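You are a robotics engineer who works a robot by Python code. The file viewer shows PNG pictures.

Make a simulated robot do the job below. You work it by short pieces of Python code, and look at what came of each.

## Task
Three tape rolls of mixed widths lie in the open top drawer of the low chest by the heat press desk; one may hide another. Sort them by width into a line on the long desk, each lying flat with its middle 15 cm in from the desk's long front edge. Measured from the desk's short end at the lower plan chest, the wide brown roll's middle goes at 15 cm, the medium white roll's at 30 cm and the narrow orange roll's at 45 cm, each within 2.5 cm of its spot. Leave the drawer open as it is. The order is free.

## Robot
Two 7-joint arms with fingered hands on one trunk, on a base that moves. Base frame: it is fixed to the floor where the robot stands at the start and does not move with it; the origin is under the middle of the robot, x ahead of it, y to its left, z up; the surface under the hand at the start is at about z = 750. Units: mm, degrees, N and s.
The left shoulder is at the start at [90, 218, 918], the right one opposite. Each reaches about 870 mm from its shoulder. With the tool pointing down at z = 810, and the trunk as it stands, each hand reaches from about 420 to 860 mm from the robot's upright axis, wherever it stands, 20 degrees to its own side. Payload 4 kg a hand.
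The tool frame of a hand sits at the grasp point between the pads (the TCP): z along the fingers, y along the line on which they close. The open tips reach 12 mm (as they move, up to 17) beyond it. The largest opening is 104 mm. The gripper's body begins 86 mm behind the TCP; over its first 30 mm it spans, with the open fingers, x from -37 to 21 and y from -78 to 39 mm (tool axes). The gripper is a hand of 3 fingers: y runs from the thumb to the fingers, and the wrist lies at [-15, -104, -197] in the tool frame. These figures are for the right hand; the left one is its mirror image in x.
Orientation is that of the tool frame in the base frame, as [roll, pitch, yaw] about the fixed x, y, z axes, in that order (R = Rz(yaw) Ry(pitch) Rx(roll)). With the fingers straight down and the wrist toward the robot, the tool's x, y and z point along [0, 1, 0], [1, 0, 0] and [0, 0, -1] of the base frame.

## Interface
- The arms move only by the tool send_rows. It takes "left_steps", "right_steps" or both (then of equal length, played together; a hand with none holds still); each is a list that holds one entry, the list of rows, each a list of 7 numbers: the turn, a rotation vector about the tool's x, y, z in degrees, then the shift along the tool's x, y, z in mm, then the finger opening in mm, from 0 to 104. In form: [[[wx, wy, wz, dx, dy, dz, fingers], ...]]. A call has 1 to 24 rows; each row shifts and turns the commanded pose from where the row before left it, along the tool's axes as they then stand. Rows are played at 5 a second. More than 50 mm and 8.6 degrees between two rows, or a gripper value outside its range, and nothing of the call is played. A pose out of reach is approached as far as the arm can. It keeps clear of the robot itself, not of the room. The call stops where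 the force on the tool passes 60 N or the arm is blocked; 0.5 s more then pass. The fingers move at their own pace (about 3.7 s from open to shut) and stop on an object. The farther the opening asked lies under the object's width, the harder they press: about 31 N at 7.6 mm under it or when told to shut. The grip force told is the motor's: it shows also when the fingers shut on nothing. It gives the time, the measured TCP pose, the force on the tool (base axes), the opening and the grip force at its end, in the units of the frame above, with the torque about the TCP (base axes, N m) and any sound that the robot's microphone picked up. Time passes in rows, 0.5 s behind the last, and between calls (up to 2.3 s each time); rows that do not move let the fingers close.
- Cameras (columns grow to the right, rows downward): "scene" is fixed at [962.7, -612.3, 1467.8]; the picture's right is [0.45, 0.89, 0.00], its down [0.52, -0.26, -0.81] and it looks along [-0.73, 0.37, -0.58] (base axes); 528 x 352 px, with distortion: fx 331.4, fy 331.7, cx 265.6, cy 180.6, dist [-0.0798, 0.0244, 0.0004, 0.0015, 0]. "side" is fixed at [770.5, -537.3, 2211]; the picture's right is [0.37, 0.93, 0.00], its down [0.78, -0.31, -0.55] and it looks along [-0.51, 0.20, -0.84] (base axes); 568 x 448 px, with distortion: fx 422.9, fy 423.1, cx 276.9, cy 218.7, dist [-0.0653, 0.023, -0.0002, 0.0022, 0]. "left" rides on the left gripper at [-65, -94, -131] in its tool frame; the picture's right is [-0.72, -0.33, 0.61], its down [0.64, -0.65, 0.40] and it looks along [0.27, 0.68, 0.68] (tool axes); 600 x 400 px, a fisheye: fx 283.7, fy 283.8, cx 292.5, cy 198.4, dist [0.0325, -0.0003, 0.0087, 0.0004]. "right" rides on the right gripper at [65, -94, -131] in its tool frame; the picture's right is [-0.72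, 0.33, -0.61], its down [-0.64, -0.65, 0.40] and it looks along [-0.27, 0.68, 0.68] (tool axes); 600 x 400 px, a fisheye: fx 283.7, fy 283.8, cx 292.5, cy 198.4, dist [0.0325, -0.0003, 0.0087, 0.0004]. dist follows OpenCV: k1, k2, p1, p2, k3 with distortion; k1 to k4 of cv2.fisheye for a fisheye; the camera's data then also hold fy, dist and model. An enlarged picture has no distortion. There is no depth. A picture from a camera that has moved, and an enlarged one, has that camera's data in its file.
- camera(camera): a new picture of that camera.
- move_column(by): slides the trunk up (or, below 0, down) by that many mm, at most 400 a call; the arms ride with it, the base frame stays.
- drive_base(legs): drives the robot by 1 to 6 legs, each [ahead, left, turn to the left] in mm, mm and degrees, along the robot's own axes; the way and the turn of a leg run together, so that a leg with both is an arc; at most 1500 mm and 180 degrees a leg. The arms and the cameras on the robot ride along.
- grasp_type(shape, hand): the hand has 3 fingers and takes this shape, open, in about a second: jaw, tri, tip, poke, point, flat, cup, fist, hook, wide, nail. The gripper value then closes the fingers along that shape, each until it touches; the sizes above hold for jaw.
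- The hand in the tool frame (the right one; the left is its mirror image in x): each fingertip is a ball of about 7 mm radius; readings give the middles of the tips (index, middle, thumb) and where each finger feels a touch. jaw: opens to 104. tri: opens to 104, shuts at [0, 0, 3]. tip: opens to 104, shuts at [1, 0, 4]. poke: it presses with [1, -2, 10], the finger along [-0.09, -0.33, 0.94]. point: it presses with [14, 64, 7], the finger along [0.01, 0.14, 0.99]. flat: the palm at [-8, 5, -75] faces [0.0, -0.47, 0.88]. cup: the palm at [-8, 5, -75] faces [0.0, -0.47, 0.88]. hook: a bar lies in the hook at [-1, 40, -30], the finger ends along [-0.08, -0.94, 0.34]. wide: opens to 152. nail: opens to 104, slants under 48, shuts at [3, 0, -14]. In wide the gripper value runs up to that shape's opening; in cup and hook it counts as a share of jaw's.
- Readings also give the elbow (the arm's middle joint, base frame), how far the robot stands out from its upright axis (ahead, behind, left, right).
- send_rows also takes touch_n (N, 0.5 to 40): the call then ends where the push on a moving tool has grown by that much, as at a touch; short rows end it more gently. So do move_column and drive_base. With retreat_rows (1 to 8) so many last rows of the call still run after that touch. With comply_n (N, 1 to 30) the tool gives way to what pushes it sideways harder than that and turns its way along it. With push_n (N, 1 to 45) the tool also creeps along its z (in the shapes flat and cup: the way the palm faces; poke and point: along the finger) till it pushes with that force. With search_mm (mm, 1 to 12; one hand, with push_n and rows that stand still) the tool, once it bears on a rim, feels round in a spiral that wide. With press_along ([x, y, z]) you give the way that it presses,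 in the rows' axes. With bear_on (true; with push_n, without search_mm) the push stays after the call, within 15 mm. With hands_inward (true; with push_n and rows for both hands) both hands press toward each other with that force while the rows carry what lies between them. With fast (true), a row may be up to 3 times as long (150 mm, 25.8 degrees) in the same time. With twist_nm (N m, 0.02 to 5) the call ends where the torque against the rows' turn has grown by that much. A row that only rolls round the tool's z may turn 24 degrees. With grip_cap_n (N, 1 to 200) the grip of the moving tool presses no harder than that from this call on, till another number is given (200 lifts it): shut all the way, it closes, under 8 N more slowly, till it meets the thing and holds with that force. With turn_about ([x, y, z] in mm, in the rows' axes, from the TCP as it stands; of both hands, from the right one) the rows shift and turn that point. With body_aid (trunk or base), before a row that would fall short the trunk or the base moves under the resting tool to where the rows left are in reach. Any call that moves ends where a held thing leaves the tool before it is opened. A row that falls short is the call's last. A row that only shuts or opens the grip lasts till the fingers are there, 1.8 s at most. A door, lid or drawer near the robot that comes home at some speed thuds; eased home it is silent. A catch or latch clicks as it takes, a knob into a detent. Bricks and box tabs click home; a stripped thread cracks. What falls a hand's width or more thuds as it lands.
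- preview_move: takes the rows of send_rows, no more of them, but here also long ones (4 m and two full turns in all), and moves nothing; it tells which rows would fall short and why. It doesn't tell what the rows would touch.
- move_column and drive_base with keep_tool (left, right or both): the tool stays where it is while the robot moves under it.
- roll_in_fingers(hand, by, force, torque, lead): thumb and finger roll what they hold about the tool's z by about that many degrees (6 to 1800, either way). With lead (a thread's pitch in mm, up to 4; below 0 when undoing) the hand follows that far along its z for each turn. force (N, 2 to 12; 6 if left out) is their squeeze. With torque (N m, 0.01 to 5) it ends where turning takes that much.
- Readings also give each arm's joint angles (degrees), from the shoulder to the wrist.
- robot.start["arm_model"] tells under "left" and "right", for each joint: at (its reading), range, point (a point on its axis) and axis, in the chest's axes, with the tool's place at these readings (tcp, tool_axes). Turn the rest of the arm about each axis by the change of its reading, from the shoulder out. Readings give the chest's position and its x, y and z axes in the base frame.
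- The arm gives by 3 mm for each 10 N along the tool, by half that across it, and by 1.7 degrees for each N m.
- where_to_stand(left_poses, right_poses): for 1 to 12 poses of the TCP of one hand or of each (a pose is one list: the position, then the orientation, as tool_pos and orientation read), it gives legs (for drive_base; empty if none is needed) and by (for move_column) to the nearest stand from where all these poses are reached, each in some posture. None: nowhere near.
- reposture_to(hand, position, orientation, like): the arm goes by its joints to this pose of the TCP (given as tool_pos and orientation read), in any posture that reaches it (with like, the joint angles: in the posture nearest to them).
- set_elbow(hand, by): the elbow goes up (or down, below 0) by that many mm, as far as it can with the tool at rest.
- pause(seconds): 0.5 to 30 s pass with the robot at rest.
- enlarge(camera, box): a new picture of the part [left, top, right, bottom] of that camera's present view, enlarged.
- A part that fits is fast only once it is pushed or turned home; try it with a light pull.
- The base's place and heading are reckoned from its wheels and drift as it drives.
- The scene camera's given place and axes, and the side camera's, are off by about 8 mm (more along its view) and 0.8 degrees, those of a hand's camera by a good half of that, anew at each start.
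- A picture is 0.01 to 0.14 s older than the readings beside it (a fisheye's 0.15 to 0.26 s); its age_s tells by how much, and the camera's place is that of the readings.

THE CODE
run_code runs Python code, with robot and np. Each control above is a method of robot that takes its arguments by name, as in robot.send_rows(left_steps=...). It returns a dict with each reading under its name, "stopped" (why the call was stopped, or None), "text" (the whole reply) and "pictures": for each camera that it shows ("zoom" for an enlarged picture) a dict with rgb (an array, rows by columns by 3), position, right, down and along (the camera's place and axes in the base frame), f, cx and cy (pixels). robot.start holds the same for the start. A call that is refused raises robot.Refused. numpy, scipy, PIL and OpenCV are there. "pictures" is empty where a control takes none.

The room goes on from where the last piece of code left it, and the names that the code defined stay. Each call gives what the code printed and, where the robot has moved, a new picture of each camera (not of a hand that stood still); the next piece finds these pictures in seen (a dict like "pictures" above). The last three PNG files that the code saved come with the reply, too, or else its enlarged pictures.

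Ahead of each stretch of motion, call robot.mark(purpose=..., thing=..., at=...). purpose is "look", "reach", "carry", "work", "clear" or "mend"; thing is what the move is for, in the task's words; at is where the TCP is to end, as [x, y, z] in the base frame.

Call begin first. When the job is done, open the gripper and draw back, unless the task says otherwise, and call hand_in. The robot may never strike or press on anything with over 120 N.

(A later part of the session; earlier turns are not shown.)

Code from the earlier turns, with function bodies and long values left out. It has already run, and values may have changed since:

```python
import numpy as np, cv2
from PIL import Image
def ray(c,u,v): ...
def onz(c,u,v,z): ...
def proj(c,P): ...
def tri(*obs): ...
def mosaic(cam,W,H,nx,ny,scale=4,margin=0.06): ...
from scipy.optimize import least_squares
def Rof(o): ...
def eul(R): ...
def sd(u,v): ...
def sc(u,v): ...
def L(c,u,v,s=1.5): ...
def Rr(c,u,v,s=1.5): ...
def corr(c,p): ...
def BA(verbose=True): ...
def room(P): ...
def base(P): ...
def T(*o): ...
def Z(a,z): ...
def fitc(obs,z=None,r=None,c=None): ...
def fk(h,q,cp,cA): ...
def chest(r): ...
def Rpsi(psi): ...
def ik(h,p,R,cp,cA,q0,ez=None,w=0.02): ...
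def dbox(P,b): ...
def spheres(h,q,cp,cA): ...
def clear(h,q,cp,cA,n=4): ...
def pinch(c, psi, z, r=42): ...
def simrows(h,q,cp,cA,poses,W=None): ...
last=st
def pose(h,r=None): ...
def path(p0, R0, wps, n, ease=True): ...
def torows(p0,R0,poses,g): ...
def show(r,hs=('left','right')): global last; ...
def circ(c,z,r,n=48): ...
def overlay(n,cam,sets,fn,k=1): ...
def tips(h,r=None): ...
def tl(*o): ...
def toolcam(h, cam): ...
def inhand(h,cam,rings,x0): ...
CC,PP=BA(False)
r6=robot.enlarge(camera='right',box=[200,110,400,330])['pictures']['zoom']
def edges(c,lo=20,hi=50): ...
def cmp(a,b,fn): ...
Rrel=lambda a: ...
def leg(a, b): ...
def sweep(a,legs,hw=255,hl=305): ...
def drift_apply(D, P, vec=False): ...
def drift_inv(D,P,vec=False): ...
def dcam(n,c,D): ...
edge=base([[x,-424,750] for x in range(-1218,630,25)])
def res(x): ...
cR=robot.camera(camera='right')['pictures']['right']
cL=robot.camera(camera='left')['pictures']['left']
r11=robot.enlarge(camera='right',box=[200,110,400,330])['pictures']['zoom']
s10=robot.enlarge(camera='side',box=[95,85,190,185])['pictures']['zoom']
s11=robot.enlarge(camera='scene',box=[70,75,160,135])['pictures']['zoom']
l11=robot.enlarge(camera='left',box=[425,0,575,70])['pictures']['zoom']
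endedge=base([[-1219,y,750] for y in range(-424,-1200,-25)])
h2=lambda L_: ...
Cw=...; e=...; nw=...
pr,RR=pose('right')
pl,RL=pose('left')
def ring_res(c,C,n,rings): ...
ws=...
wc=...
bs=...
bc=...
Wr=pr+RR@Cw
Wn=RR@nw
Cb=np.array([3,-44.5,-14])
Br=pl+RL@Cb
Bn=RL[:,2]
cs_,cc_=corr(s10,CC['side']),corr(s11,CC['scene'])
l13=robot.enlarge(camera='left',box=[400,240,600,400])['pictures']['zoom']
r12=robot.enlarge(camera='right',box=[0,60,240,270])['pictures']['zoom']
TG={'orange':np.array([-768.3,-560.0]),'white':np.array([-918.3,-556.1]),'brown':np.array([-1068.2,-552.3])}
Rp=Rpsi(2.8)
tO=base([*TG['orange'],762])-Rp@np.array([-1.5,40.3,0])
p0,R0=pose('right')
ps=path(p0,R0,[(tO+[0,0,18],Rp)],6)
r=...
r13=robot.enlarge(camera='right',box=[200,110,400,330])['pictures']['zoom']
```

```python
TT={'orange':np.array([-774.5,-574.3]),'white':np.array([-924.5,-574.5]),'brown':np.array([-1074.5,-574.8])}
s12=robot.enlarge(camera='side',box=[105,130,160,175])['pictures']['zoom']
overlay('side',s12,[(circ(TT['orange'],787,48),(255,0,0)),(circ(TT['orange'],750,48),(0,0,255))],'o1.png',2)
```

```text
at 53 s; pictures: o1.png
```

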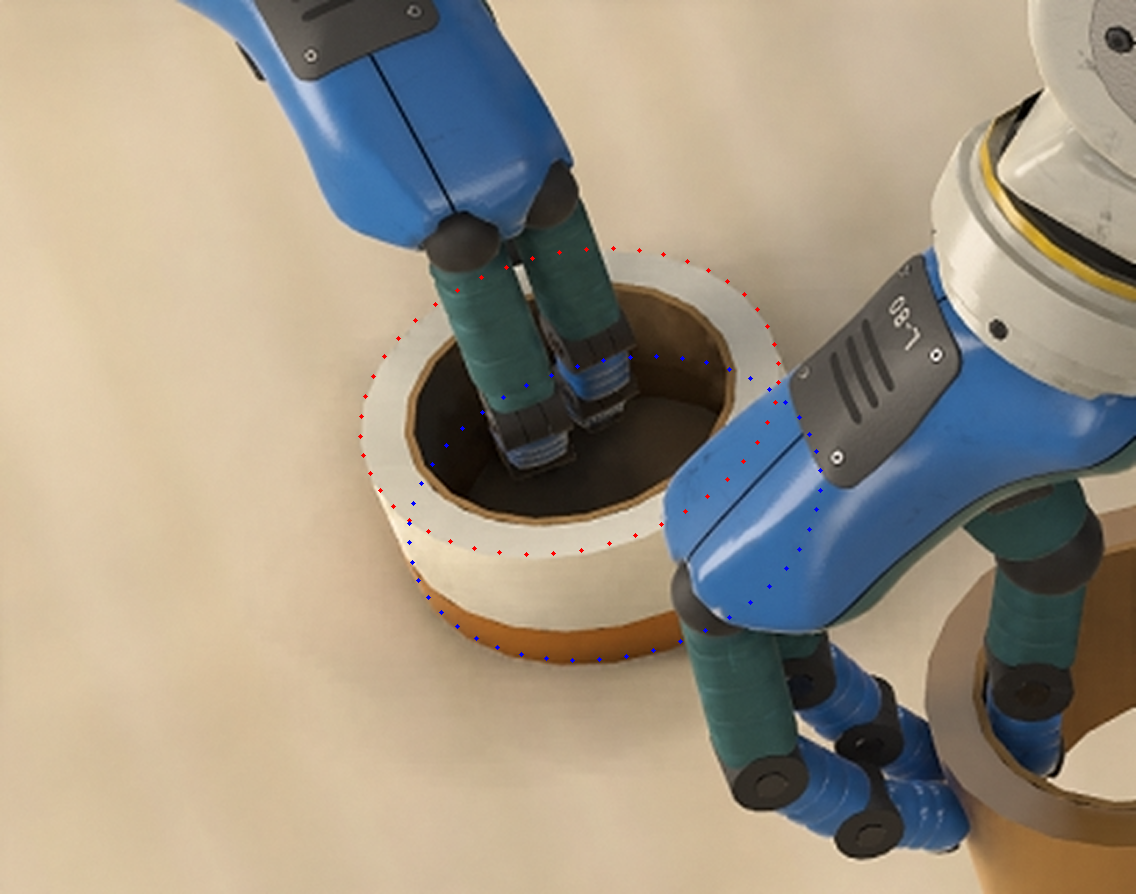

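```python
p0,R0=pose('right'); pW=p0+[0,0,17]
robot.mark(purpose='clear',thing='narrow orange roll',at=p0.round(1).tolist())
r=robot.send_rows(right_steps=[[[0,0,0,0,0,0,26]]]); show(r,['right'])
if r['right_gripper_width']>22:
    robot.mark(purpose='reach',thing='medium white roll',at=pW.round(1).tolist())
    r=robot.send_rows(right_steps=[[[0,0,0,0,0,-8,26],[0,0,0,0,0,-9,26]]]); show(r,['right'])
r14=robot.enlarge(camera='right',box=[200,110,400,330])['pictures']['zoom']
s13=robot.enlarge(camera='side',box=[105,130,160,175])['pictures']['zoom']
overlay('side',s13,[(circ(TT['orange'],787,48),(255,0,0)),(circ(TT['orange'],750,48),(0,0,255))],'o1.png',1)
overlay('right',r14,[(circ(TG['orange'],787,48),(255,0,0)),(circ(TG['orange'],750,48),(0,0,255))],'o2.png',1)
```

```text
t 53.5 stopped: None base [-858.1, -90.2, -85.1] chest [-856.9, -93.3, 892.8] out [658.0, 330.0, 593.0, 349.0]
right room [-808.7 -559.5  762.9] psi 2.7 ori [179.7, 0.0, 100.1] F [0.0, 0.3, 0.4] T [0.02, -0.01, -0.02] w 26.0 grip 0.0
   tips [[5.8, 19.6, 4.1], [-11.8, 20.6, 4.5], [-0.7, -21.9, 3.2]] q [100.3, 36.4, -89.1, 74.6, 135.7, -55.1, -49.8] elbow [-1155.5  -362.5   995.1]
    [(56, 'palm', 'desk'), (103, 'flange', 'desk'), (120, 'cam', 'desk')]
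  > left_mean force: [0.06, -0.26, -1.55]
  > left_touch: [[-4.8, 1.7, 4.0], [8.8, 2.8, 3.3], [0.3, -10.2, 2.9]]
  > right_mean force: [0.01, 0.14, -0.22]
  > right joints allow a turn about the tool's z of: [80.0, -50.0]
t 54.3 stopped: None base [-858.1, -90.2, -85.1] chest [-856.9, -93.2, 892.8] out [657.0, 330.0, 593.0, 349.0]
right room [-810.1 -559.3  778.4] psi 2.7 ori [179.7, 0.1, 100.1] F [0.3, 0.9, 0.4] T [0.0, 0.02, -0.03] w 25.9 grip 0.1
   tips [[5.8, 19.6, 4.1], [-11.8, 20.6, 4.5], [-0.2, -20.9, 2.6]] q [101.4, 36.8, -88.0, 74.3, 135.8, -56.7, -49.1] elbow [-1153.8  -364.3   999.6]
    [(74, 'palm', 'desk'), (121, 'flange', 'desk'), (137, 'cam', 'desk')]
  > left_touch: [[-5.9, 2.5, 4.4], [8.6, 2.6, 4.5], [-0.1, -9.9, 3.0]]
  > right joints allow a turn about the tool's z of: [90.0, -50.0]
at 54 s; pictures: scene, right, side, o1.png, o2.png
```

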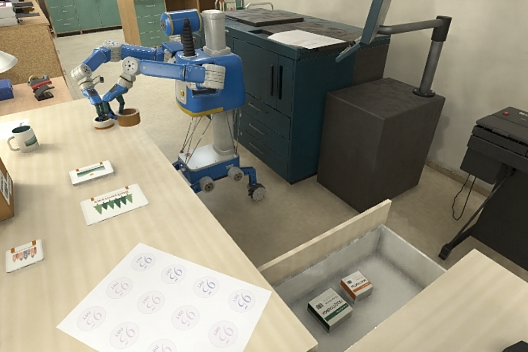

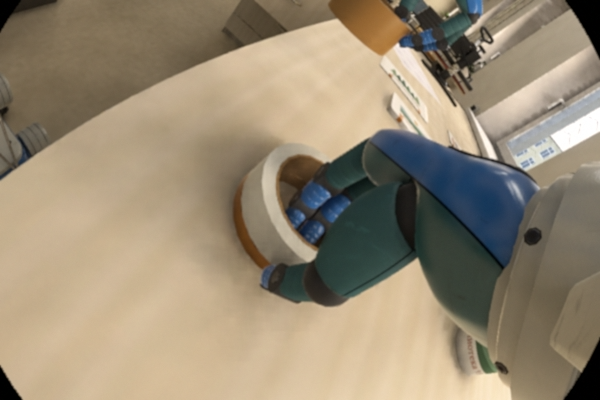

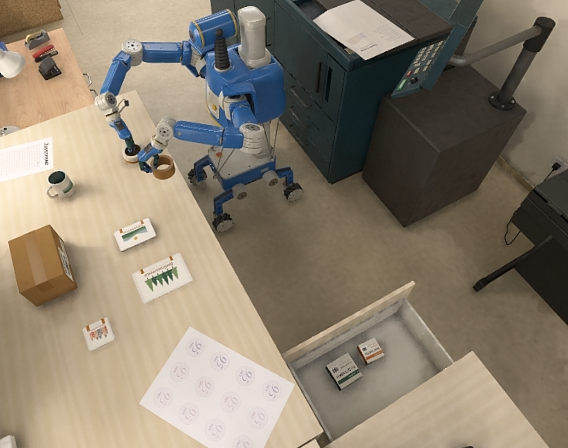

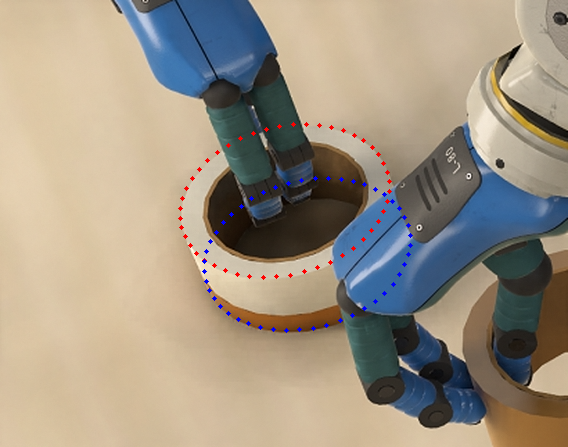

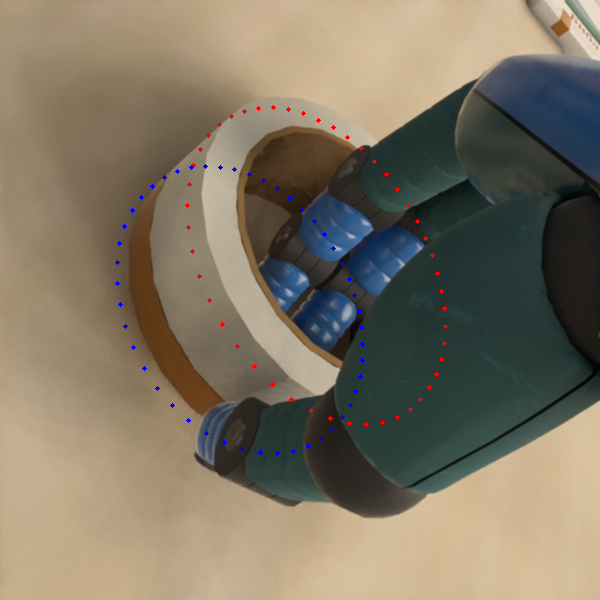

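```python
r=robot.send_rows(right_steps=[[[0,0,0,0,0,0,0]]],grip_cap_n=14); show(r,['right'])
p0,R0=pose('right')
tW=p0+base([*(TG['white']-TG['orange']),-12])
if 6<r['right_gripper_width']<16:
    robot.mark(purpose='carry',thing='medium white roll',at=tW.round(1).tolist())
    d=tW-p0; d[2]=0
    ps=[(p0+d*f+[0,0,z],Rp) for f,z in ((0,5),(0,14),(.06,24),(.2,30),(.4,32),(.6,30),(.8,24),(.94,14),(1,4),(1,-3))]
    r=robot.send_rows(right_steps=[torows(p0,R0,ps,0)]); show(r,['right'])
s14=robot.enlarge(camera='side',box=[85,105,160,175])['pictures']['zoom']
overlay('side',s14,[(circ(TT['orange'],762,48),(255,0,0)),(circ(TT['white'],784,48),(255,0,0)),(circ(TT['white'],759,48),(0,0,255))],'o1.png',2)
```

```text
t 55.8 stopped: None base [-858.1, -90.2, -85.1] chest [-856.9, -93.2, 892.8] out [657.0, 330.0, 593.0, 349.0]
right room [-810.1 -559.1  778.4] psi 2.8 ori [179.7, 0.1, 100.2] F [-0.2, -0.3, 1.1] T [-0.03, 0.0, 0.0] w 10.5 grip 11.7
   tips [[5.3, 11.9, 2.6], [-11.4, 10.9, 3.7], [0.4, -13.8, 3.3]] q [101.4, 36.8, -88.0, 74.3, 135.8, -56.7, -49.1] elbow [-1153.8  -364.3   999.6]
    [(74, 'palm', 'desk'), (121, 'flange', 'desk'), (137, 'cam', 'desk')]
  > left_mean force: [-0.1, 0.14, -1.07]
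  > left_touch: [[-5.7, 2.3, 3.9], [9.2, 2.8, 3.6], [-0.8, -10.5, 3.0]]
  > right_mean force: [0.1, -0.19, 0.31]
  > right_touch: [[8.5, 7.4, 4.7], [-12.9, 5.7, 4.0], [0.7, -8.9, 2.7]]
  > right joints allow a turn about the tool's z of: [90.0, -50.0]
t 58.5 stopped: None base [-858.1, -90.2, -85.1] chest [-857.0, -93.6, 893.3] out [659.0, 330.0, 592.0, 456.0]
right room [-958.4 -555.9  776.3] psi 2.9 ori [-179.8, -0.3, 100.3] F [0.6, 0.4, -0.8] T [-0.01, 0.07, -0.02] w 9.4 grip 13.7
   tips [[6.0, 11.8, 4.1], [-12.2, 10.7, 3.9], [-0.1, -13.3, 2.7]] q [95.7, 56.2, -86.7, 83.6, 136.9, -63.1, -58.8] elbow [-1256.7  -317.7   993.3]
    [(72, 'palm', 'desk'), (119, 'flange', 'desk'), (136, 'cam', 'desk')]
  > left_touch: [[-6.7, 2.0, 4.4], [8.6, 1.4, 4.7], [-0.4, -9.5, 3.0]]
  > right_touch: [[6.7, 8.0, 3.4], [-12.3, 6.4, 3.0], [0.6, -7.7, 2.9]]
  > right joints allow a turn about the tool's z of: [240.0, -110.0]
at 59 s; pictures: scene, right, side, o1.png
```

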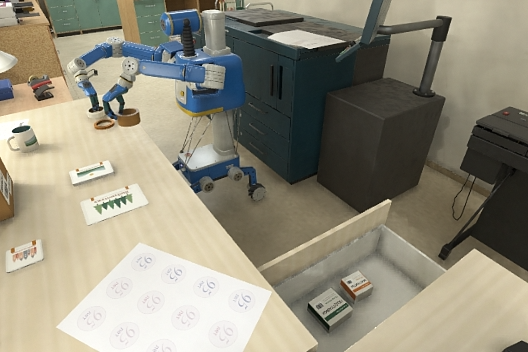

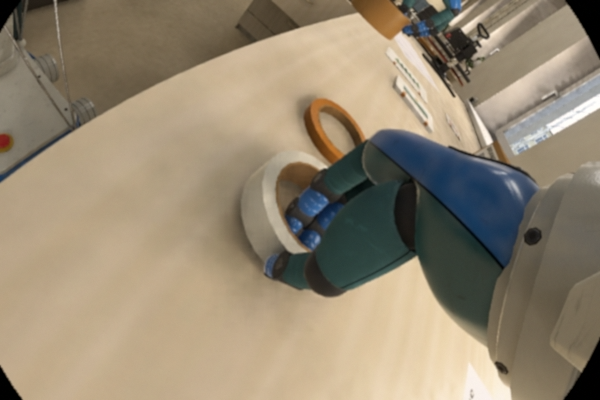

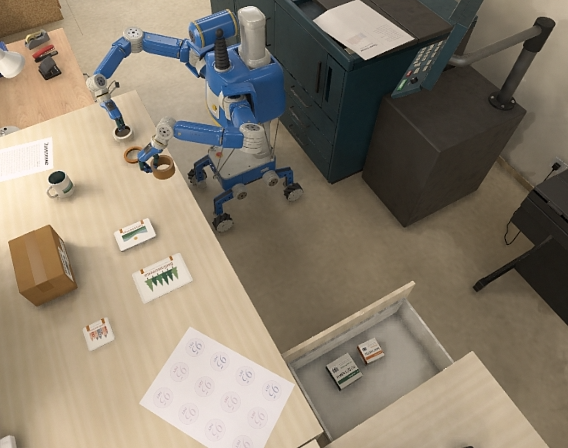

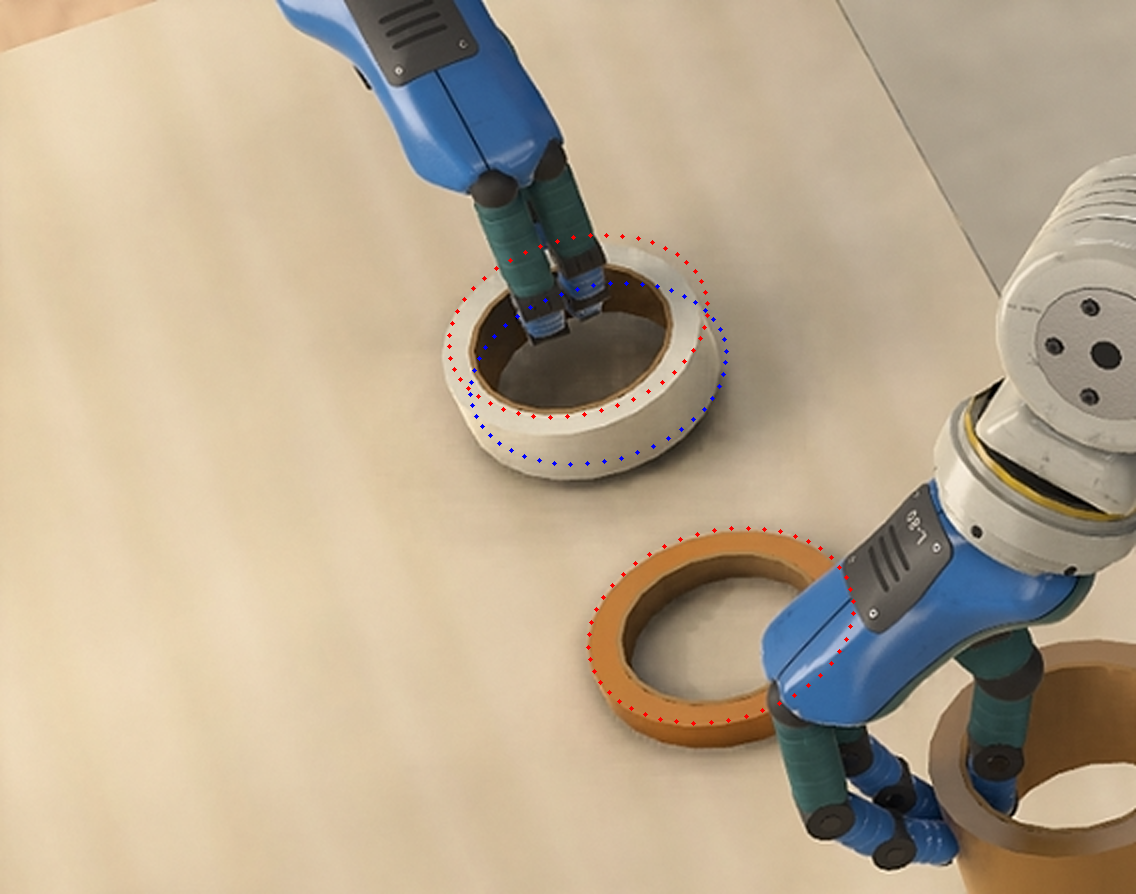

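```python
p0,R0=pose('right'); tW=base([-961.5,-554.5,766.4])
robot.mark(purpose='carry',thing='medium white roll',at=tW.round(1).tolist())
ps2=[(tW+[0,0,z],Rp) for z in (6,3.5,2,1,0,-1,-2,-3,-4,-5)]
r=robot.send_rows(right_steps=[torows(p0,R0,ps2,0)],touch_n=3); show(r,['right'])
s15=robot.enlarge(camera='side',box=[85,105,160,175])['pictures']['zoom']
overlay('side',s15,[(circ(TT['orange'],762,48),(255,0,0)),(circ(TT['white'],775,48),(255,0,0)),(circ(TT['white'],750,48),(0,0,255))],'o1.png',2)
# plan: right draws back to its own side while the left brings the brown roll
cp,cA=chest(last); pr,RR=pose('right'); pl,RL=pose('left')
Rb=Rpsi(-122); tB=base([*TG['brown'],784])-Rb@np.array([4,-44.5,0])
wr=[(pr+[0,0,45],Rp),(base([-1080,-520,880]),Rpsi(-10)),(base([-1340,-450,920]),Rpsi(-35))]
N=20
psr=path(pr,RR,wr,16); psr+= [psr[-1]]*(N-16)
psl=path(pl,RL,[(base([-930,-585,865]),Rpsi(-114)),(tB+[0,0,25],Rb)],N)
qr=simrows('right',last['right_joint angles'],cp,cA,psr); ql=simrows('left',last['left_joint angles'],cp,cA,psl)
def armgap(a,b):
    A=spheres('right',a,cp,cA); B_=spheres('left',b,cp,cA)
    return min(np.linalg.norm(p-q)-r1_-r2_ for P,r1_ in A.values() for Q,r2_ in B_.values() for p in P for q in Q)
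for i in range(0,N,2): print(room(psr[i][0]).round(),qr[i].round(),clear('right',qr[i],cp,cA,1),'|',room(psl[i][0]).round(),ql[i].round(),round(armgap(qr[i],ql[i])))
print(ql[-1].round(),clear('right',qr[-1],cp,cA,4),round(armgap(qr[-1],ql[-1])))
print(robot.preview_move(left_steps=[torows(pl,RL,psl,0)],right_steps=[torows(pr,RR,psr,26)])['text'])
```

```text
t 60.6 stopped: stopped in row 8 (right hand): the force on the tool changed by as much as was asked; the commanded pose now lies on the row's line, as far along as the tool got base [-858.1, -90.2, -85.1] chest [-857.0, -93.4, 893.3] out [656.0, 330.0, 592.0, 461.0]
right room [-961.6 -553.3  765.4] psi 2.8 ori [-180.0, 0.3, 100.2] F [0.8, 0.3, -0.3] T [-0.01, -0.01, -0.04] w 9.7 grip 14.0
   tips [[6.8, 12.4, 2.7], [-11.4, 10.6, 3.9], [0.3, -13.7, 2.3]] q [94.5, 56.9, -86.5, 84.8, 135.9, -61.9, -59.2] elbow [-1261.6  -320.    992.6]
    [(62, 'palm', 'desk'), (110, 'flange', 'desk'), (126, 'cam', 'desk')]
  > left_touch: [[-6.9, 2.5, 5.1], [10.5, 2.3, 4.9], [0.3, -11.0, 3.3]]
  > right_touch: [[8.2, 8.1, 3.8], [-12.5, 5.9, 3.5], [-0.2, -9.6, 3.7]]
  > right joints allow a turn about the tool's z of: [240.0, -110.0]
  > stopped in row 8 (right hand): the force on the tool changed by as much as was asked; the commanded pose now lies on the row's line, as far along as the tool got
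[-962. -553.  781.] [ 95.  57. -86.  84. 137. -63. -59.] [(74, 'palm', 'desk')] | [-558. -535.  875.] [ 95.  98. -76. 113.  92. -66.  37.] 320
[-969. -551.  828.] [ 99.  59. -85.  84. 138. -67. -56.] [(121, 'palm', 'desk')] | [-614. -546.  875.] [ 97.  91. -76. 113.  90. -68.  42.] 262
[-1025.  -535.   862.] [101.  69. -85.  88. 139. -69. -52.] [(155, 'palm', 'desk')] | [-675. -557.  874.] [ 99.  82. -76. 112.  87. -69.  47.] 246
[-1090.  -517.   883.] [102.  79. -85.  91. 139. -72. -52.] [(176, 'palm', 'desk')] | [-736. -566.  873.] [100.  73. -76. 109.  85. -70.  50.] 246
[-1147.  -502.   897.] [102.  87. -85.  91. 139. -74. -51.] [(190, 'palm', 'desk')] | [-796. -574.  871.] [102.  64. -76. 105.  84. -70.  53.] 244
[-1207.  -485.   908.] [102.  93. -86.  90. 139. -78. -52.] [(201, 'palm', 'desk')] | [-855. -580.  869.] [104.  54. -77.  99.  83. -70.  54.] 247
[-1268.  -469.   917.] [102.  99. -86.  86. 138. -81. -53.] [(211, 'palm', 'desk')] | [-914. -584.  866.] [105.  45. -77.  92.  82. -69.  53.] 255
[-1325.  -454.   920.] [101. 103. -87.  81. 138. -84. -56.] [(228, 'palm', 'desk')] | [-973. -587.  858.] [106.  36. -78.  84.  82. -68.  52.] 260
[-1340.  -450.   920.] [101. 103. -87.  80. 137. -85. -56.] [(234, 'palm', 'desk')] | [-1031.  -588.   838.] [106.  26. -78.  75.  81. -66.  50.] 224
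[-1340.  -450.   920.] [101. 103. -87.  80. 137. -85. -56.] [(234, 'palm', 'desk')] | [-1082.  -588.   815.] [106.  16. -79.  65.  81. -63.  47.] 181
[106.  14. -79.  62.  81. -63.  46.] [(234, 'palm', 'desk'), (307, 'flange', 'desk'), (327, 'cam', 'desk'), (346, 'upper', 'desk')] 171
every row is in reach
left fingertips at the last pose, as now bent (base frame): [[-1018.0, -728.0, 805.0], [-1003.0, -736.0, 805.0], [-1006.0, -711.0, 806.0]]
right fingertips at the last pose, as now bent (base frame): [[-1257.0, -620.0, 918.0], [-1267.0, -634.0, 917.0], [-1283.0, -613.0, 918.0]]
at 61 s; pictures: scene, right, side, o1.png
```

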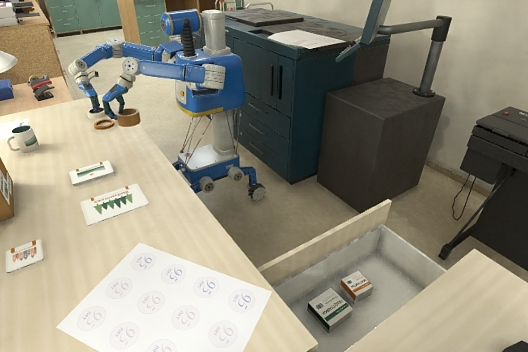

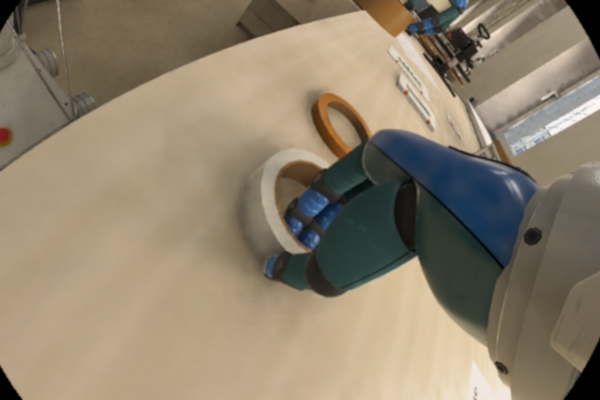

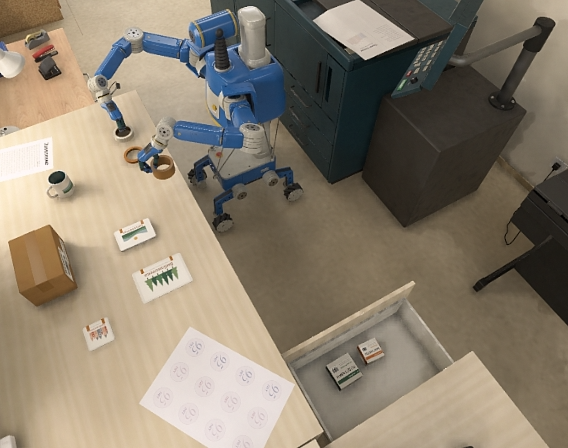

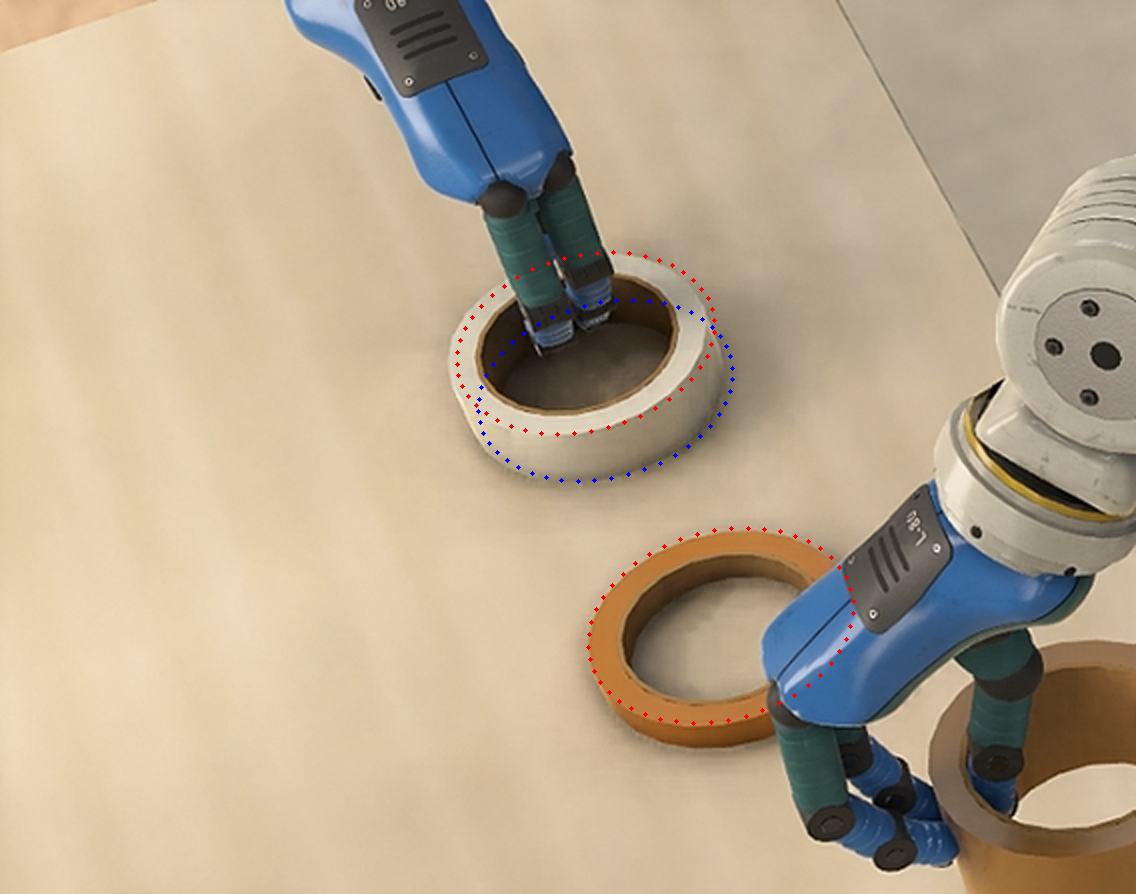

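```python
robot.mark(purpose='clear',thing='medium white roll',at=wr[-1][0].round(1).tolist())
r=robot.send_rows(right_steps=[[[0,0,0,0,0,0,28]]]); show(r,['right'])
if r['right_gripper_width']>24:
    robot.mark(purpose='carry',thing='wide brown roll',at=tB.round(1).tolist())
    r=robot.send_rows(left_steps=[torows(pl,RL,psl,0)],right_steps=[torows(pr,RR,psr,[28]*3+[104]*(N-3))]); show(r)
cR=robot.camera(camera='right')['pictures']['right']; cL=robot.camera(camera='left')['pictures']['left']
s16=robot.enlarge(camera='side',box=[75,80,165,170])['pictures']['zoom']
overlay('side',s16,[(circ(TT['orange'],762,48),(255,0,0)),(circ(TT['white'],775,48),(255,0,0)),(circ(TT['brown'],823,48),(255,0,0))],'o1.png',2)
overlay('right',cR,[(circ(TG['orange'],762,48),(255,0,0)),(circ(TG['white'],775,48),(255,0,0)),(circ(TG['brown'],750,48),(0,0,255))],'o2.png',2)
overlay('left',cL,[(circ(TG['orange'],762,48),(255,0,0)),(circ(TG['white'],775,48),(255,0,0)),(circ(TG['brown'],750,48),(0,0,255))],'o3.png',2)
```

```text
t 61.9 stopped: None base [-858.1, -90.2, -85.1] chest [-857.0, -93.5, 893.3] out [656.0, 330.0, 592.0, 461.0]
right room [-961.3 -553.4  764.9] psi 2.8 ori [-180.0, 0.3, 100.2] F [-0.3, 0.2, 0.0] T [0.03, 0.04, -0.02] w 27.6 grip 0.1
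   tips [[5.7, 21.3, 4.8], [-11.1, 20.6, 3.6], [0.6, -22.6, 3.0]] q [94.5, 56.8, -86.5, 84.8, 135.9, -61.9, -59.2] elbow [-1261.6  -320.    992.6]
    [(62, 'palm', 'desk'), (109, 'flange', 'desk'), (126, 'cam', 'desk')]
  > left_mean force: [0.13, -0.25, -1.19]
  > left_touch: [[-6.3, 1.7, 4.5], [10.0, 1.8, 4.0], [-0.6, -9.3, 3.0]]
  > right_mean force: [-0.01, -0.21, 0.06]
  > right joints allow a turn about the tool's z of: [240.0, -110.0]
t 67.2 stopped: None base [-858.1, -90.2, -85.1] chest [-859.9, -92.6, 893.2] out [669.0, 330.0, 314.0, 609.0]
left room [-1094.1  -587.8   809.2] psi -121.9 ori [179.8, -0.3, -24.5] F [0.5, 0.2, -0.7] T [-0.08, 0.04, 0.01] w 1.7 grip 30.8
   tips [[-5.4, 6.3, 3.3], [9.7, 7.0, 3.4], [-1.0, -15.1, 3.2]] q [106.0, 15.4, -78.4, 64.2, 79.8, -63.1, 46.8] elbow [-728.6 -380.5  996.1]
    [(104, 'palm', 'desk'), (151, 'flange', 'desk'), (168, 'cam', 'desk')]
right room [-1339.4  -451.3   921.7] psi -34.7 ori [-179.9, -0.3, 62.7] F [-0.4, -0.9, 0.6] T [-0.02, -0.02, 0.0] w 102.8 grip 0.0
   tips [[6.7, 56.8, 2.6], [-10.8, 58.8, 3.9], [-0.4, -59.5, 1.8]] q [100.7, 102.9, -85.0, 80.2, 136.8, -85.9, -55.0] elbow [-1384.4   -98.1  1024.2]
    [(236, 'palm', 'desk'), (309, 'flange', 'desk'), (330, 'cam', 'desk')]
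  > left_touch: [[-5.7, 2.1, 3.8], [8.6, 2.8, 3.9], [0.3, -10.3, 2.5]]
  > left joints allow a turn about the tool's z of: [60.0, -40.0]
  > right joints allow a turn about the tool's z of: [200.0, -50.0]
at 67 s; pictures: scene, right, left, side, o1.png, o2.png, o3.png
```

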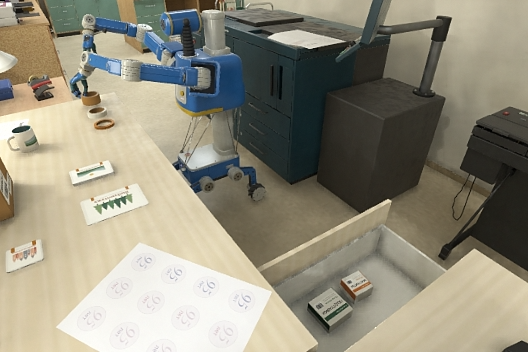

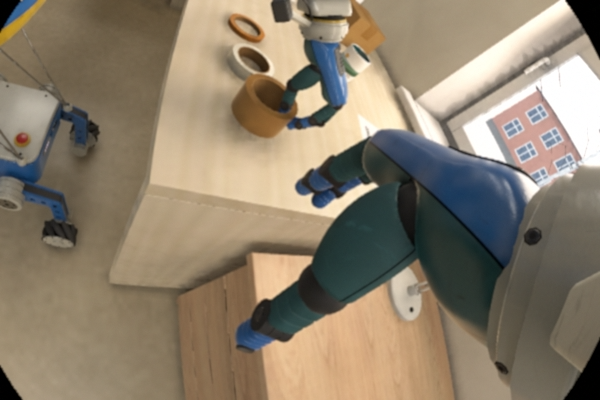

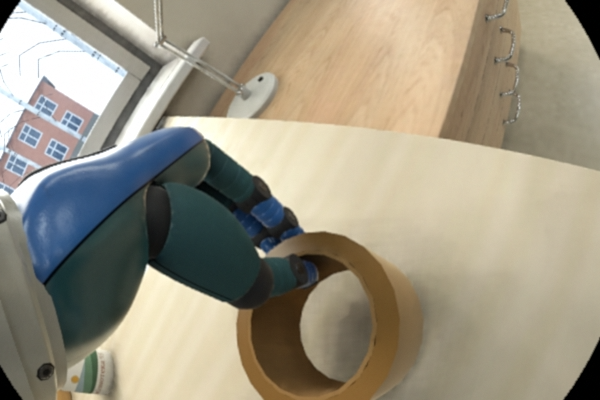

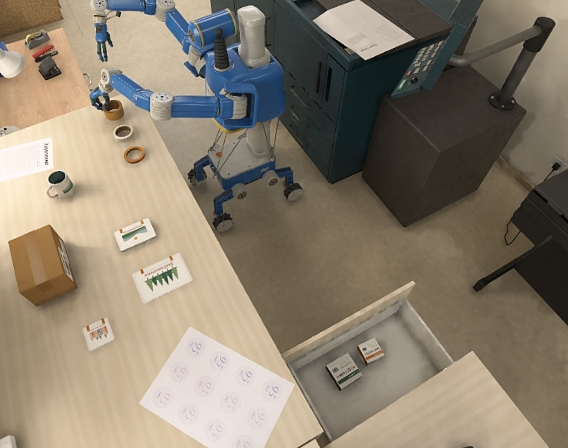

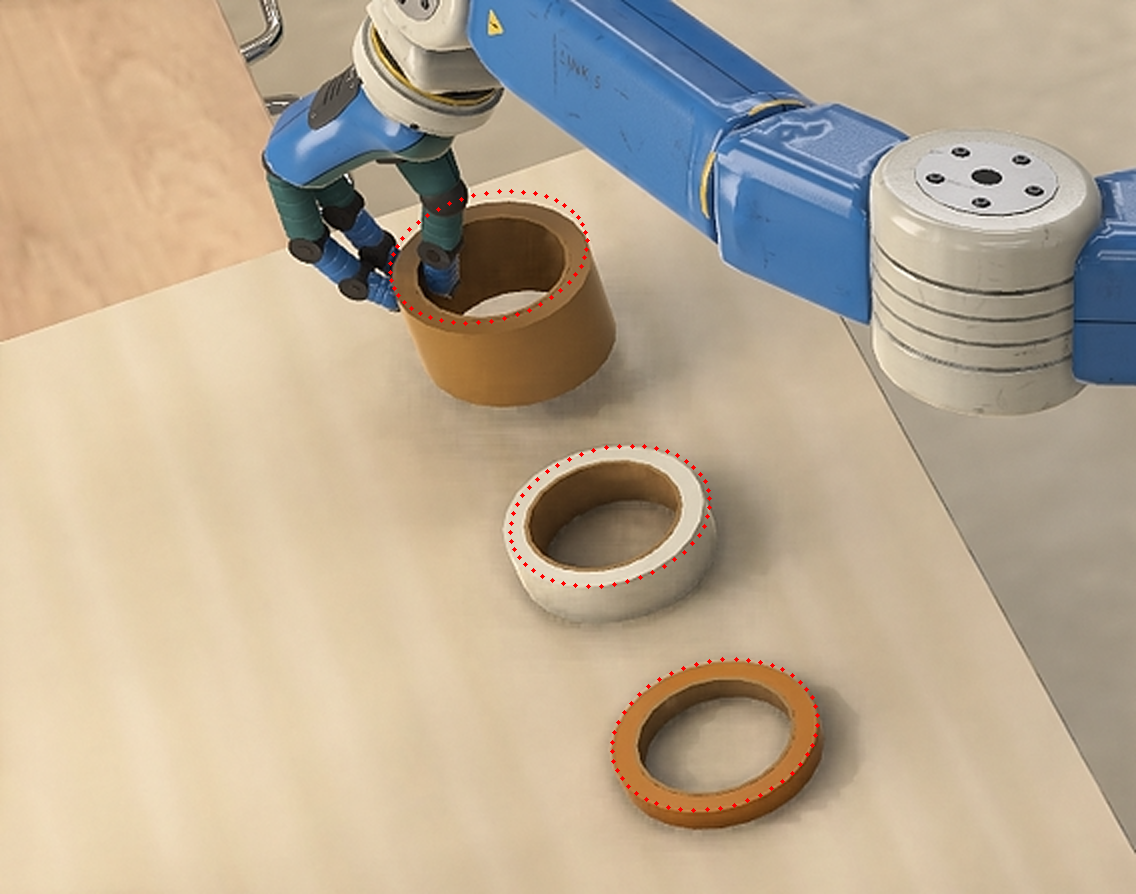

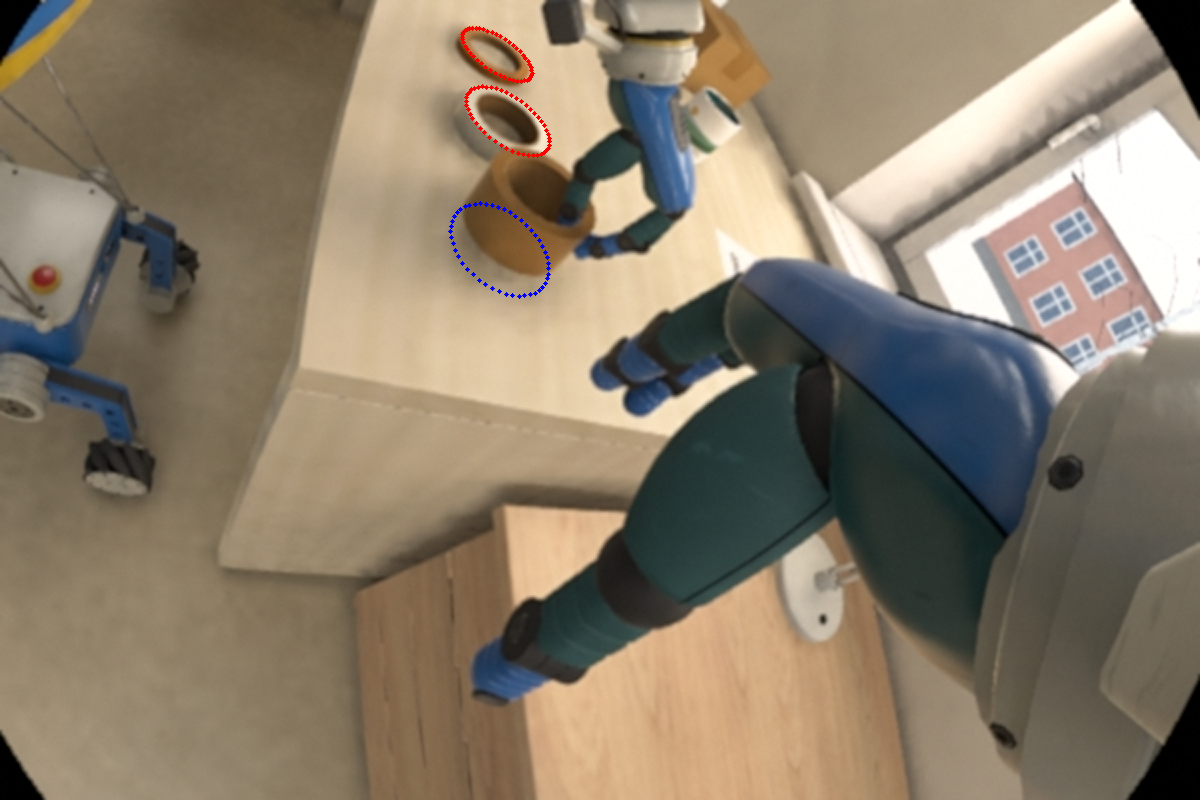

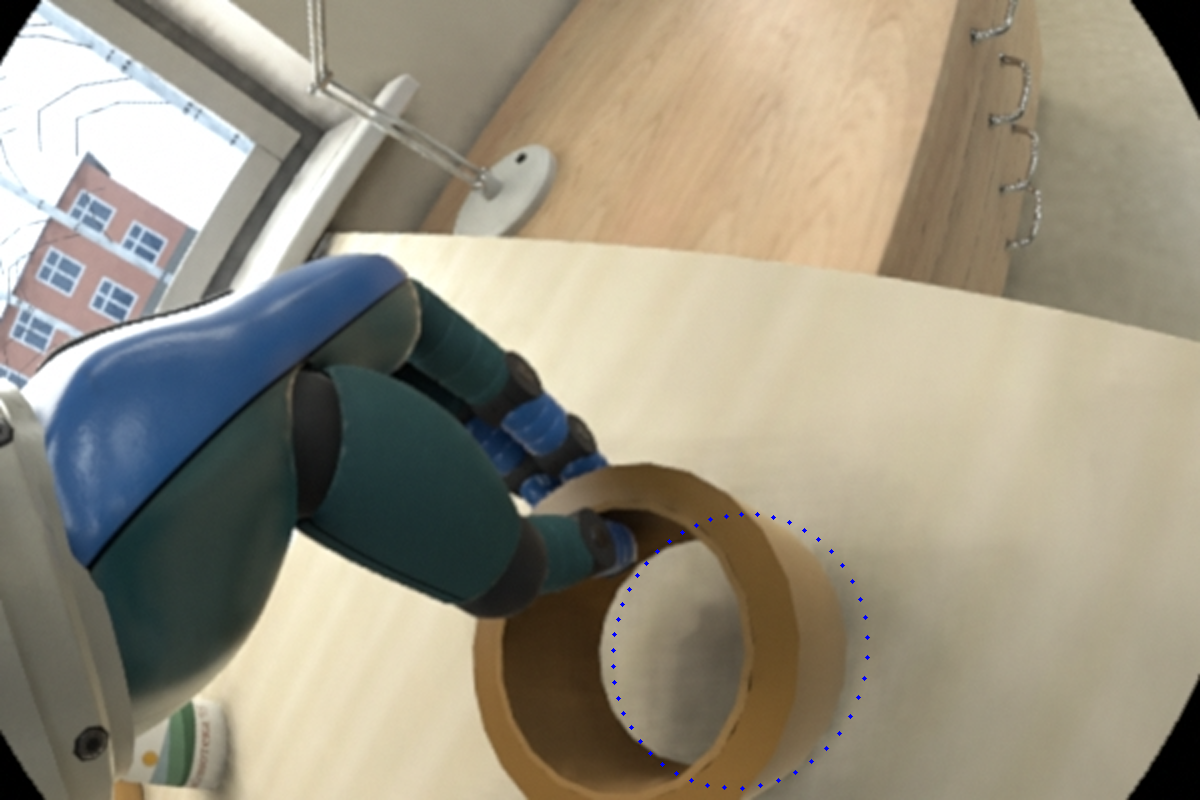

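```python
eL=np.array([Z(L(cL,u,v),750)[:2] for u,v in h2([(500,237),(880,275),(1199,341)])]); eR=np.array([Z(Rr(cR,u,v),750)[:2] for u,v in h2([(299,367),(665,437),(373,0),(325,190)])])
print(eL,eR)
bn=fitc([('side',s16,h2([(510,202),(565,212),(590,250),(572,295),(520,326),(460,333),(410,315),(391,275)]))],z=823); print(bn)
ex=np.mean([np.interp(-552,eL[:,1],eL[:,0]),np.interp(-552,eR[1::-1,1],eR[1::-1,0])]); print('end edge X',ex)
if abs(ex+1218.2)<10:
    p0,R0=pose('left'); tB=p0+base([*(TT['brown']-bn[0]),0]); tB[2]=784
    robot.mark(purpose='carry',thing='wide brown roll',at=tB.round(1).tolist())
    ps2=[((p0+tB)/2+[0,0,6],Rb)]+[(tB+[0,0,z],Rb) for z in (12,7,4,2.5,1.5,.5,-.5,-1.5,-2.5,-3.5,-4.5,-5.5)]
    r=robot.send_rows(left_steps=[torows(p0,R0,ps2,0)],touch_n=3.5); show(r,['left'])
    s17=robot.enlarge(camera='side',box=[75,80,165,170])['pictures']['zoom']
    overlay('side',s17,[(circ(TT['brown'],798,48),(255,0,0)),(circ(TT['brown'],750,48),(0,0,255))],'o1.png',2)
    r15=robot.enlarge(camera='right',box=[200,50,340,170])['pictures']['zoom']; Image.fromarray(r15['rgb']).save('o2.png')
```

```text
[[-1225.8  -828.4]
 [-1217.8  -553.9]
 [-1214.   -435.2]] [[-1212.9  -396.9]
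 [-1221.7  -703.6]
 [ -748.3  -404.7]
 [-1064.6  -399. ]]
(array([-1065.9,  -575.7]), 823, np.float64(48.3), 0.56)
end edge X -1217.5475810950443
t 69.7 stopped: stopped in row 9 (left hand): the force on the tool changed by as much as was asked; the commanded pose now lies on the row's line, as far along as the tool got base [-858.1, -90.2, -85.1] chest [-860.0, -92.5, 893.2] out [669.0, 330.0, 314.0, 609.0]
left room [-1104.4  -587.1   786.1] psi -121.9 ori [-179.4, 0.2, -24.5] F [0.4, -0.4, 0.5] T [0.02, 0.01, 0.03] w 1.7 grip 30.8
   tips [[-5.4, 6.3, 3.3], [9.7, 7.0, 3.4], [-1.0, -15.1, 3.2]] q [104.4, 12.9, -78.9, 62.1, 78.8, -62.0, 47.0] elbow [-735.5 -381.2  985.4]
    [(82, 'palm', 'desk'), (129, 'flange', 'desk'), (147, 'cam', 'desk')]
  > left_touch: [[-6.4, 1.3, 3.5], [10.0, 2.8, 4.3], [-0.3, -9.8, 2.8]]
  > left joints allow a turn about the tool's z of: [60.0, -40.0]
  > stopped in row 9 (left hand): the force on the tool changed by as much as was asked; the commanded pose now lies on the row's line, as far along as the tool got
at 70 s; pictures: scene, left, side, o1.png, o2.png
```

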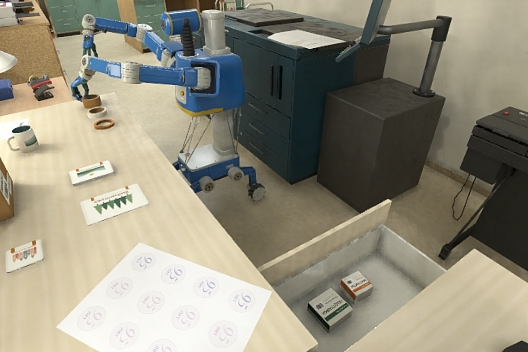

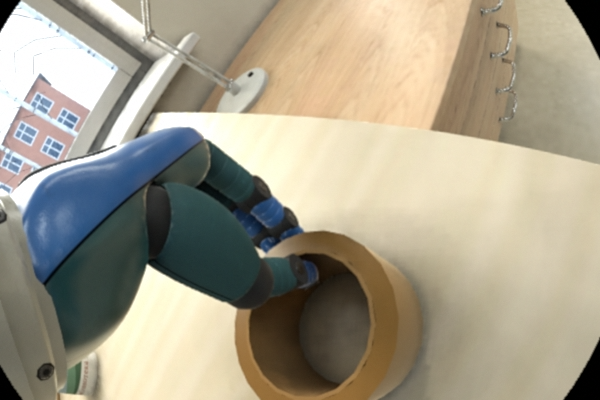

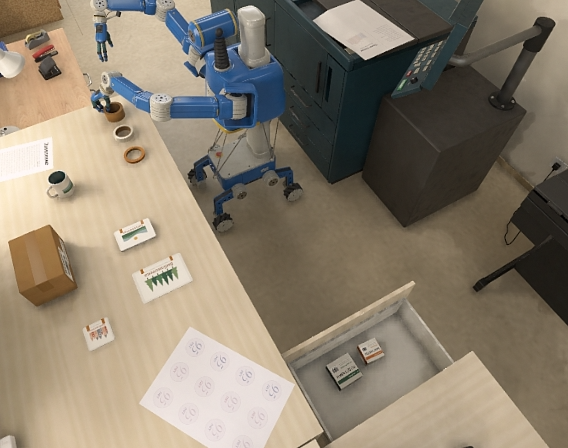

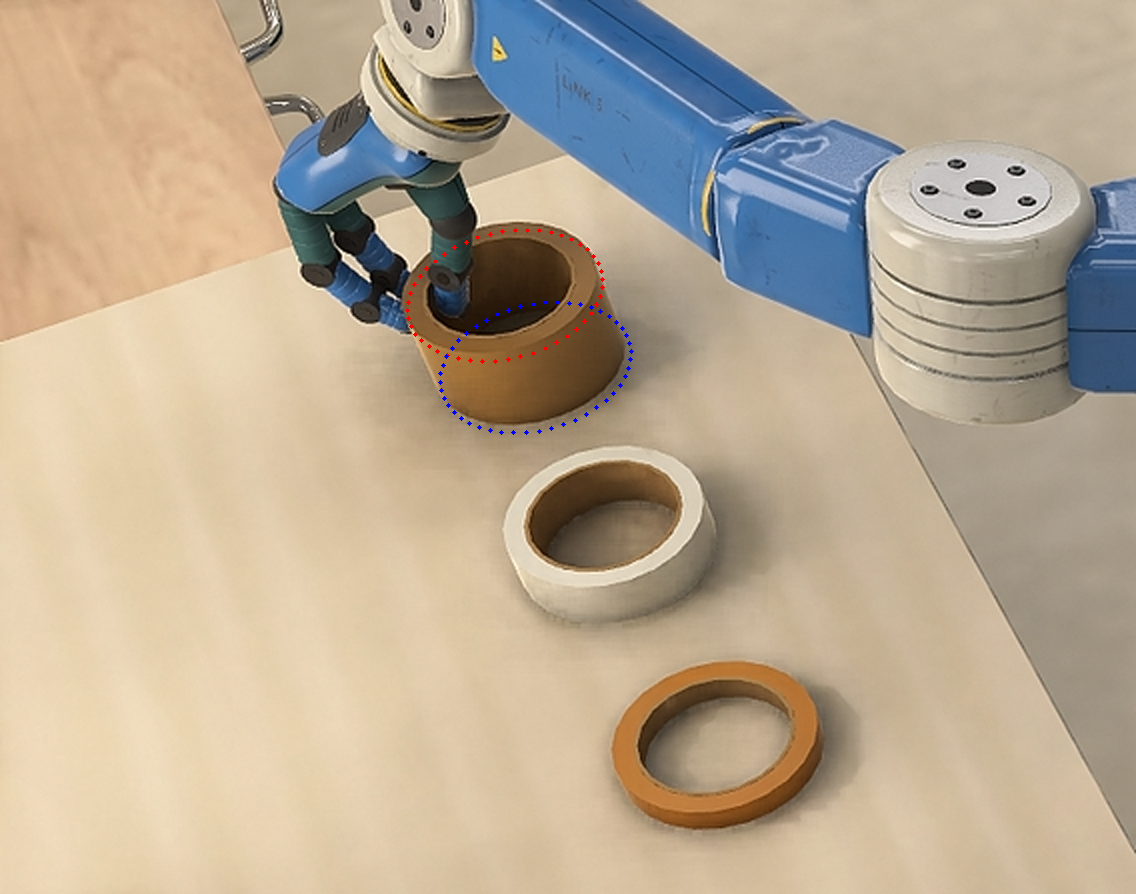

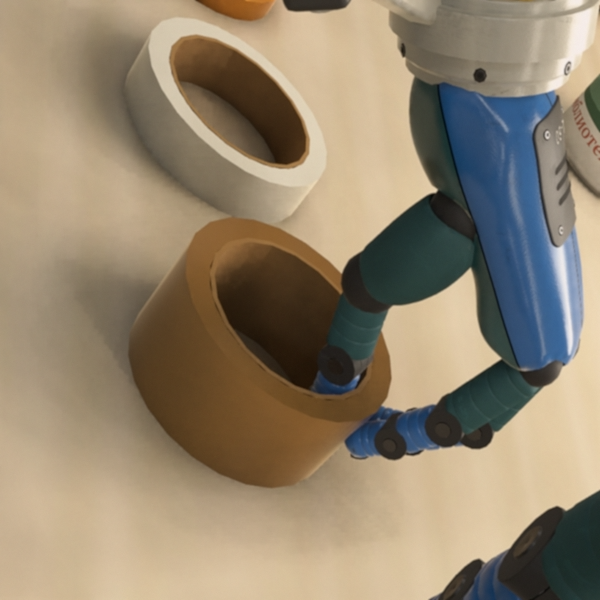

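```python
p0,R0=pose('left'); endL=base([-930,-470,940])
robot.mark(purpose='clear',thing='wide brown roll',at=endL.round(1).tolist())
r=robot.send_rows(left_steps=[[[0,0,0,0,0,0,32]]]); show(r,['left'])
if r['left_gripper_width']>28:
    ps=[(p0+[0,0,12],Rb),(p0+[0,0,32],Rb)]+path(p0+[0,0,32],Rb,[(p0+base([8,5,65]),Rb),(endL,Rpsi(-112))],10,ease=False)
    ps.insert(-1,(ps[-2][0]*.3+ps[-1][0]*.7,ps[-1][1]))
    print(robot.preview_move(left_steps=[torows(p0,R0,ps,32)])['text'])
    r=robot.send_rows(left_steps=[torows(p0,R0,ps,[32]*3+[104]*(len(ps)-3))]); show(r)
s18=robot.enlarge(camera='side',box=[75,80,175,180])['pictures']['zoom']
overlay('side',s18,[(circ(TT['orange'],762,48),(255,0,0)),(circ(TT['white'],775,48),(255,0,0)),(circ(TT['brown'],798,48),(255,0,0))],'o1.png',2)
r16=robot.enlarge(camera='right',box=[135,0,330,225])['pictures']['zoom']
overlay('right',r16,[],'o2.png',2)
s19=robot.enlarge(camera='scene',box=[255,185,470,352])['pictures']['zoom']
overlay('scene',s19,[(np.array([PP[k] for k in ('ma','mb','mc','md','ga','gb','gc','gd','fc','chest','shB')]),(255,0,0))],'o3.png',2)
```

```text
t 71.0 stopped: None base [-858.1, -90.2, -85.1] chest [-860.1, -92.5, 893.2] out [679.0, 330.0, 313.0, 609.0]
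left room [-1104.7  -587.1   786. ] psi -121.9 ori [-179.4, 0.2, -24.5] F [-0.4, 0.6, -0.2] T [-0.02, 0.01, -0.03] w 32.7 grip 0.0
   tips [[-5.9, 22.5, 4.0], [11.4, 23.2, 3.9], [-0.1, -25.5, 3.6]] q [104.3, 13.0, -78.9, 62.5, 78.7, -62.0, 47.3] elbow [-735.8 -380.5  986.1]
    [(81, 'palm', 'desk'), (128, 'flange', 'desk'), (146, 'cam', 'desk')]
  > left_mean force: [-0.18, 0.1, 0.43]
  > right_mean force: [-0.19, 0.08, 0.13]
  > left joints allow a turn about the tool's z of: [60.0, -40.0]
every row is in reach
left fingertips at the last pose, as now bent (base frame): [[-872.0, -606.0, 935.0], [-856.0, -611.0, 935.0], [-854.0, -561.0, 935.0]]
t 74.1 stopped: None base [-858.2, -90.2, -85.1] chest [-859.4, -92.6, 894.2] out [568.0, 330.0, 378.0, 609.0]
left room [-928.5 -467.1  936.2] psi -112.1 ori [179.3, -0.2, -14.7] F [0.8, 0.2, -1.1] T [0.02, 0.01, 0.01] w 96.9 grip 0.0
   tips [[-5.8, 58.9, 2.9], [11.0, 58.8, 3.9], [0.0, -59.5, 2.2]] q [113.2, 49.6, -68.8, 107.8, 88.1, -81.3, 67.3] elbow [-554.5 -337.9 1085.1]
    [(233, 'palm', 'desk'), (276, 'upper', 'desk'), (278, 'elbow', 'desk')]
right room [-1339.8  -451.2   921.7] psi -34.8 ori [-179.9, -0.3, 62.6] F [0.6, -0.3, 0.2] T [0.01, 0.0, 0.01] w 102.8 grip 0.0
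   tips [[6.7, 56.8, 2.6], [-10.8, 58.8, 3.9], [-0.4, -59.5, 1.8]] q [100.6, 102.9, -85.0, 79.9, 136.9, -85.9, -55.2] elbow [-1384.4   -98.1  1024.2]
    [(238, 'palm', 'desk'), (311, 'flange', 'desk'), (331, 'cam', 'desk')]
  > left joints allow a turn about the tool's z of: [140.0, -120.0]
at 76 s; pictures: scene, left, side, o1.png, o2.png, o3.png
```

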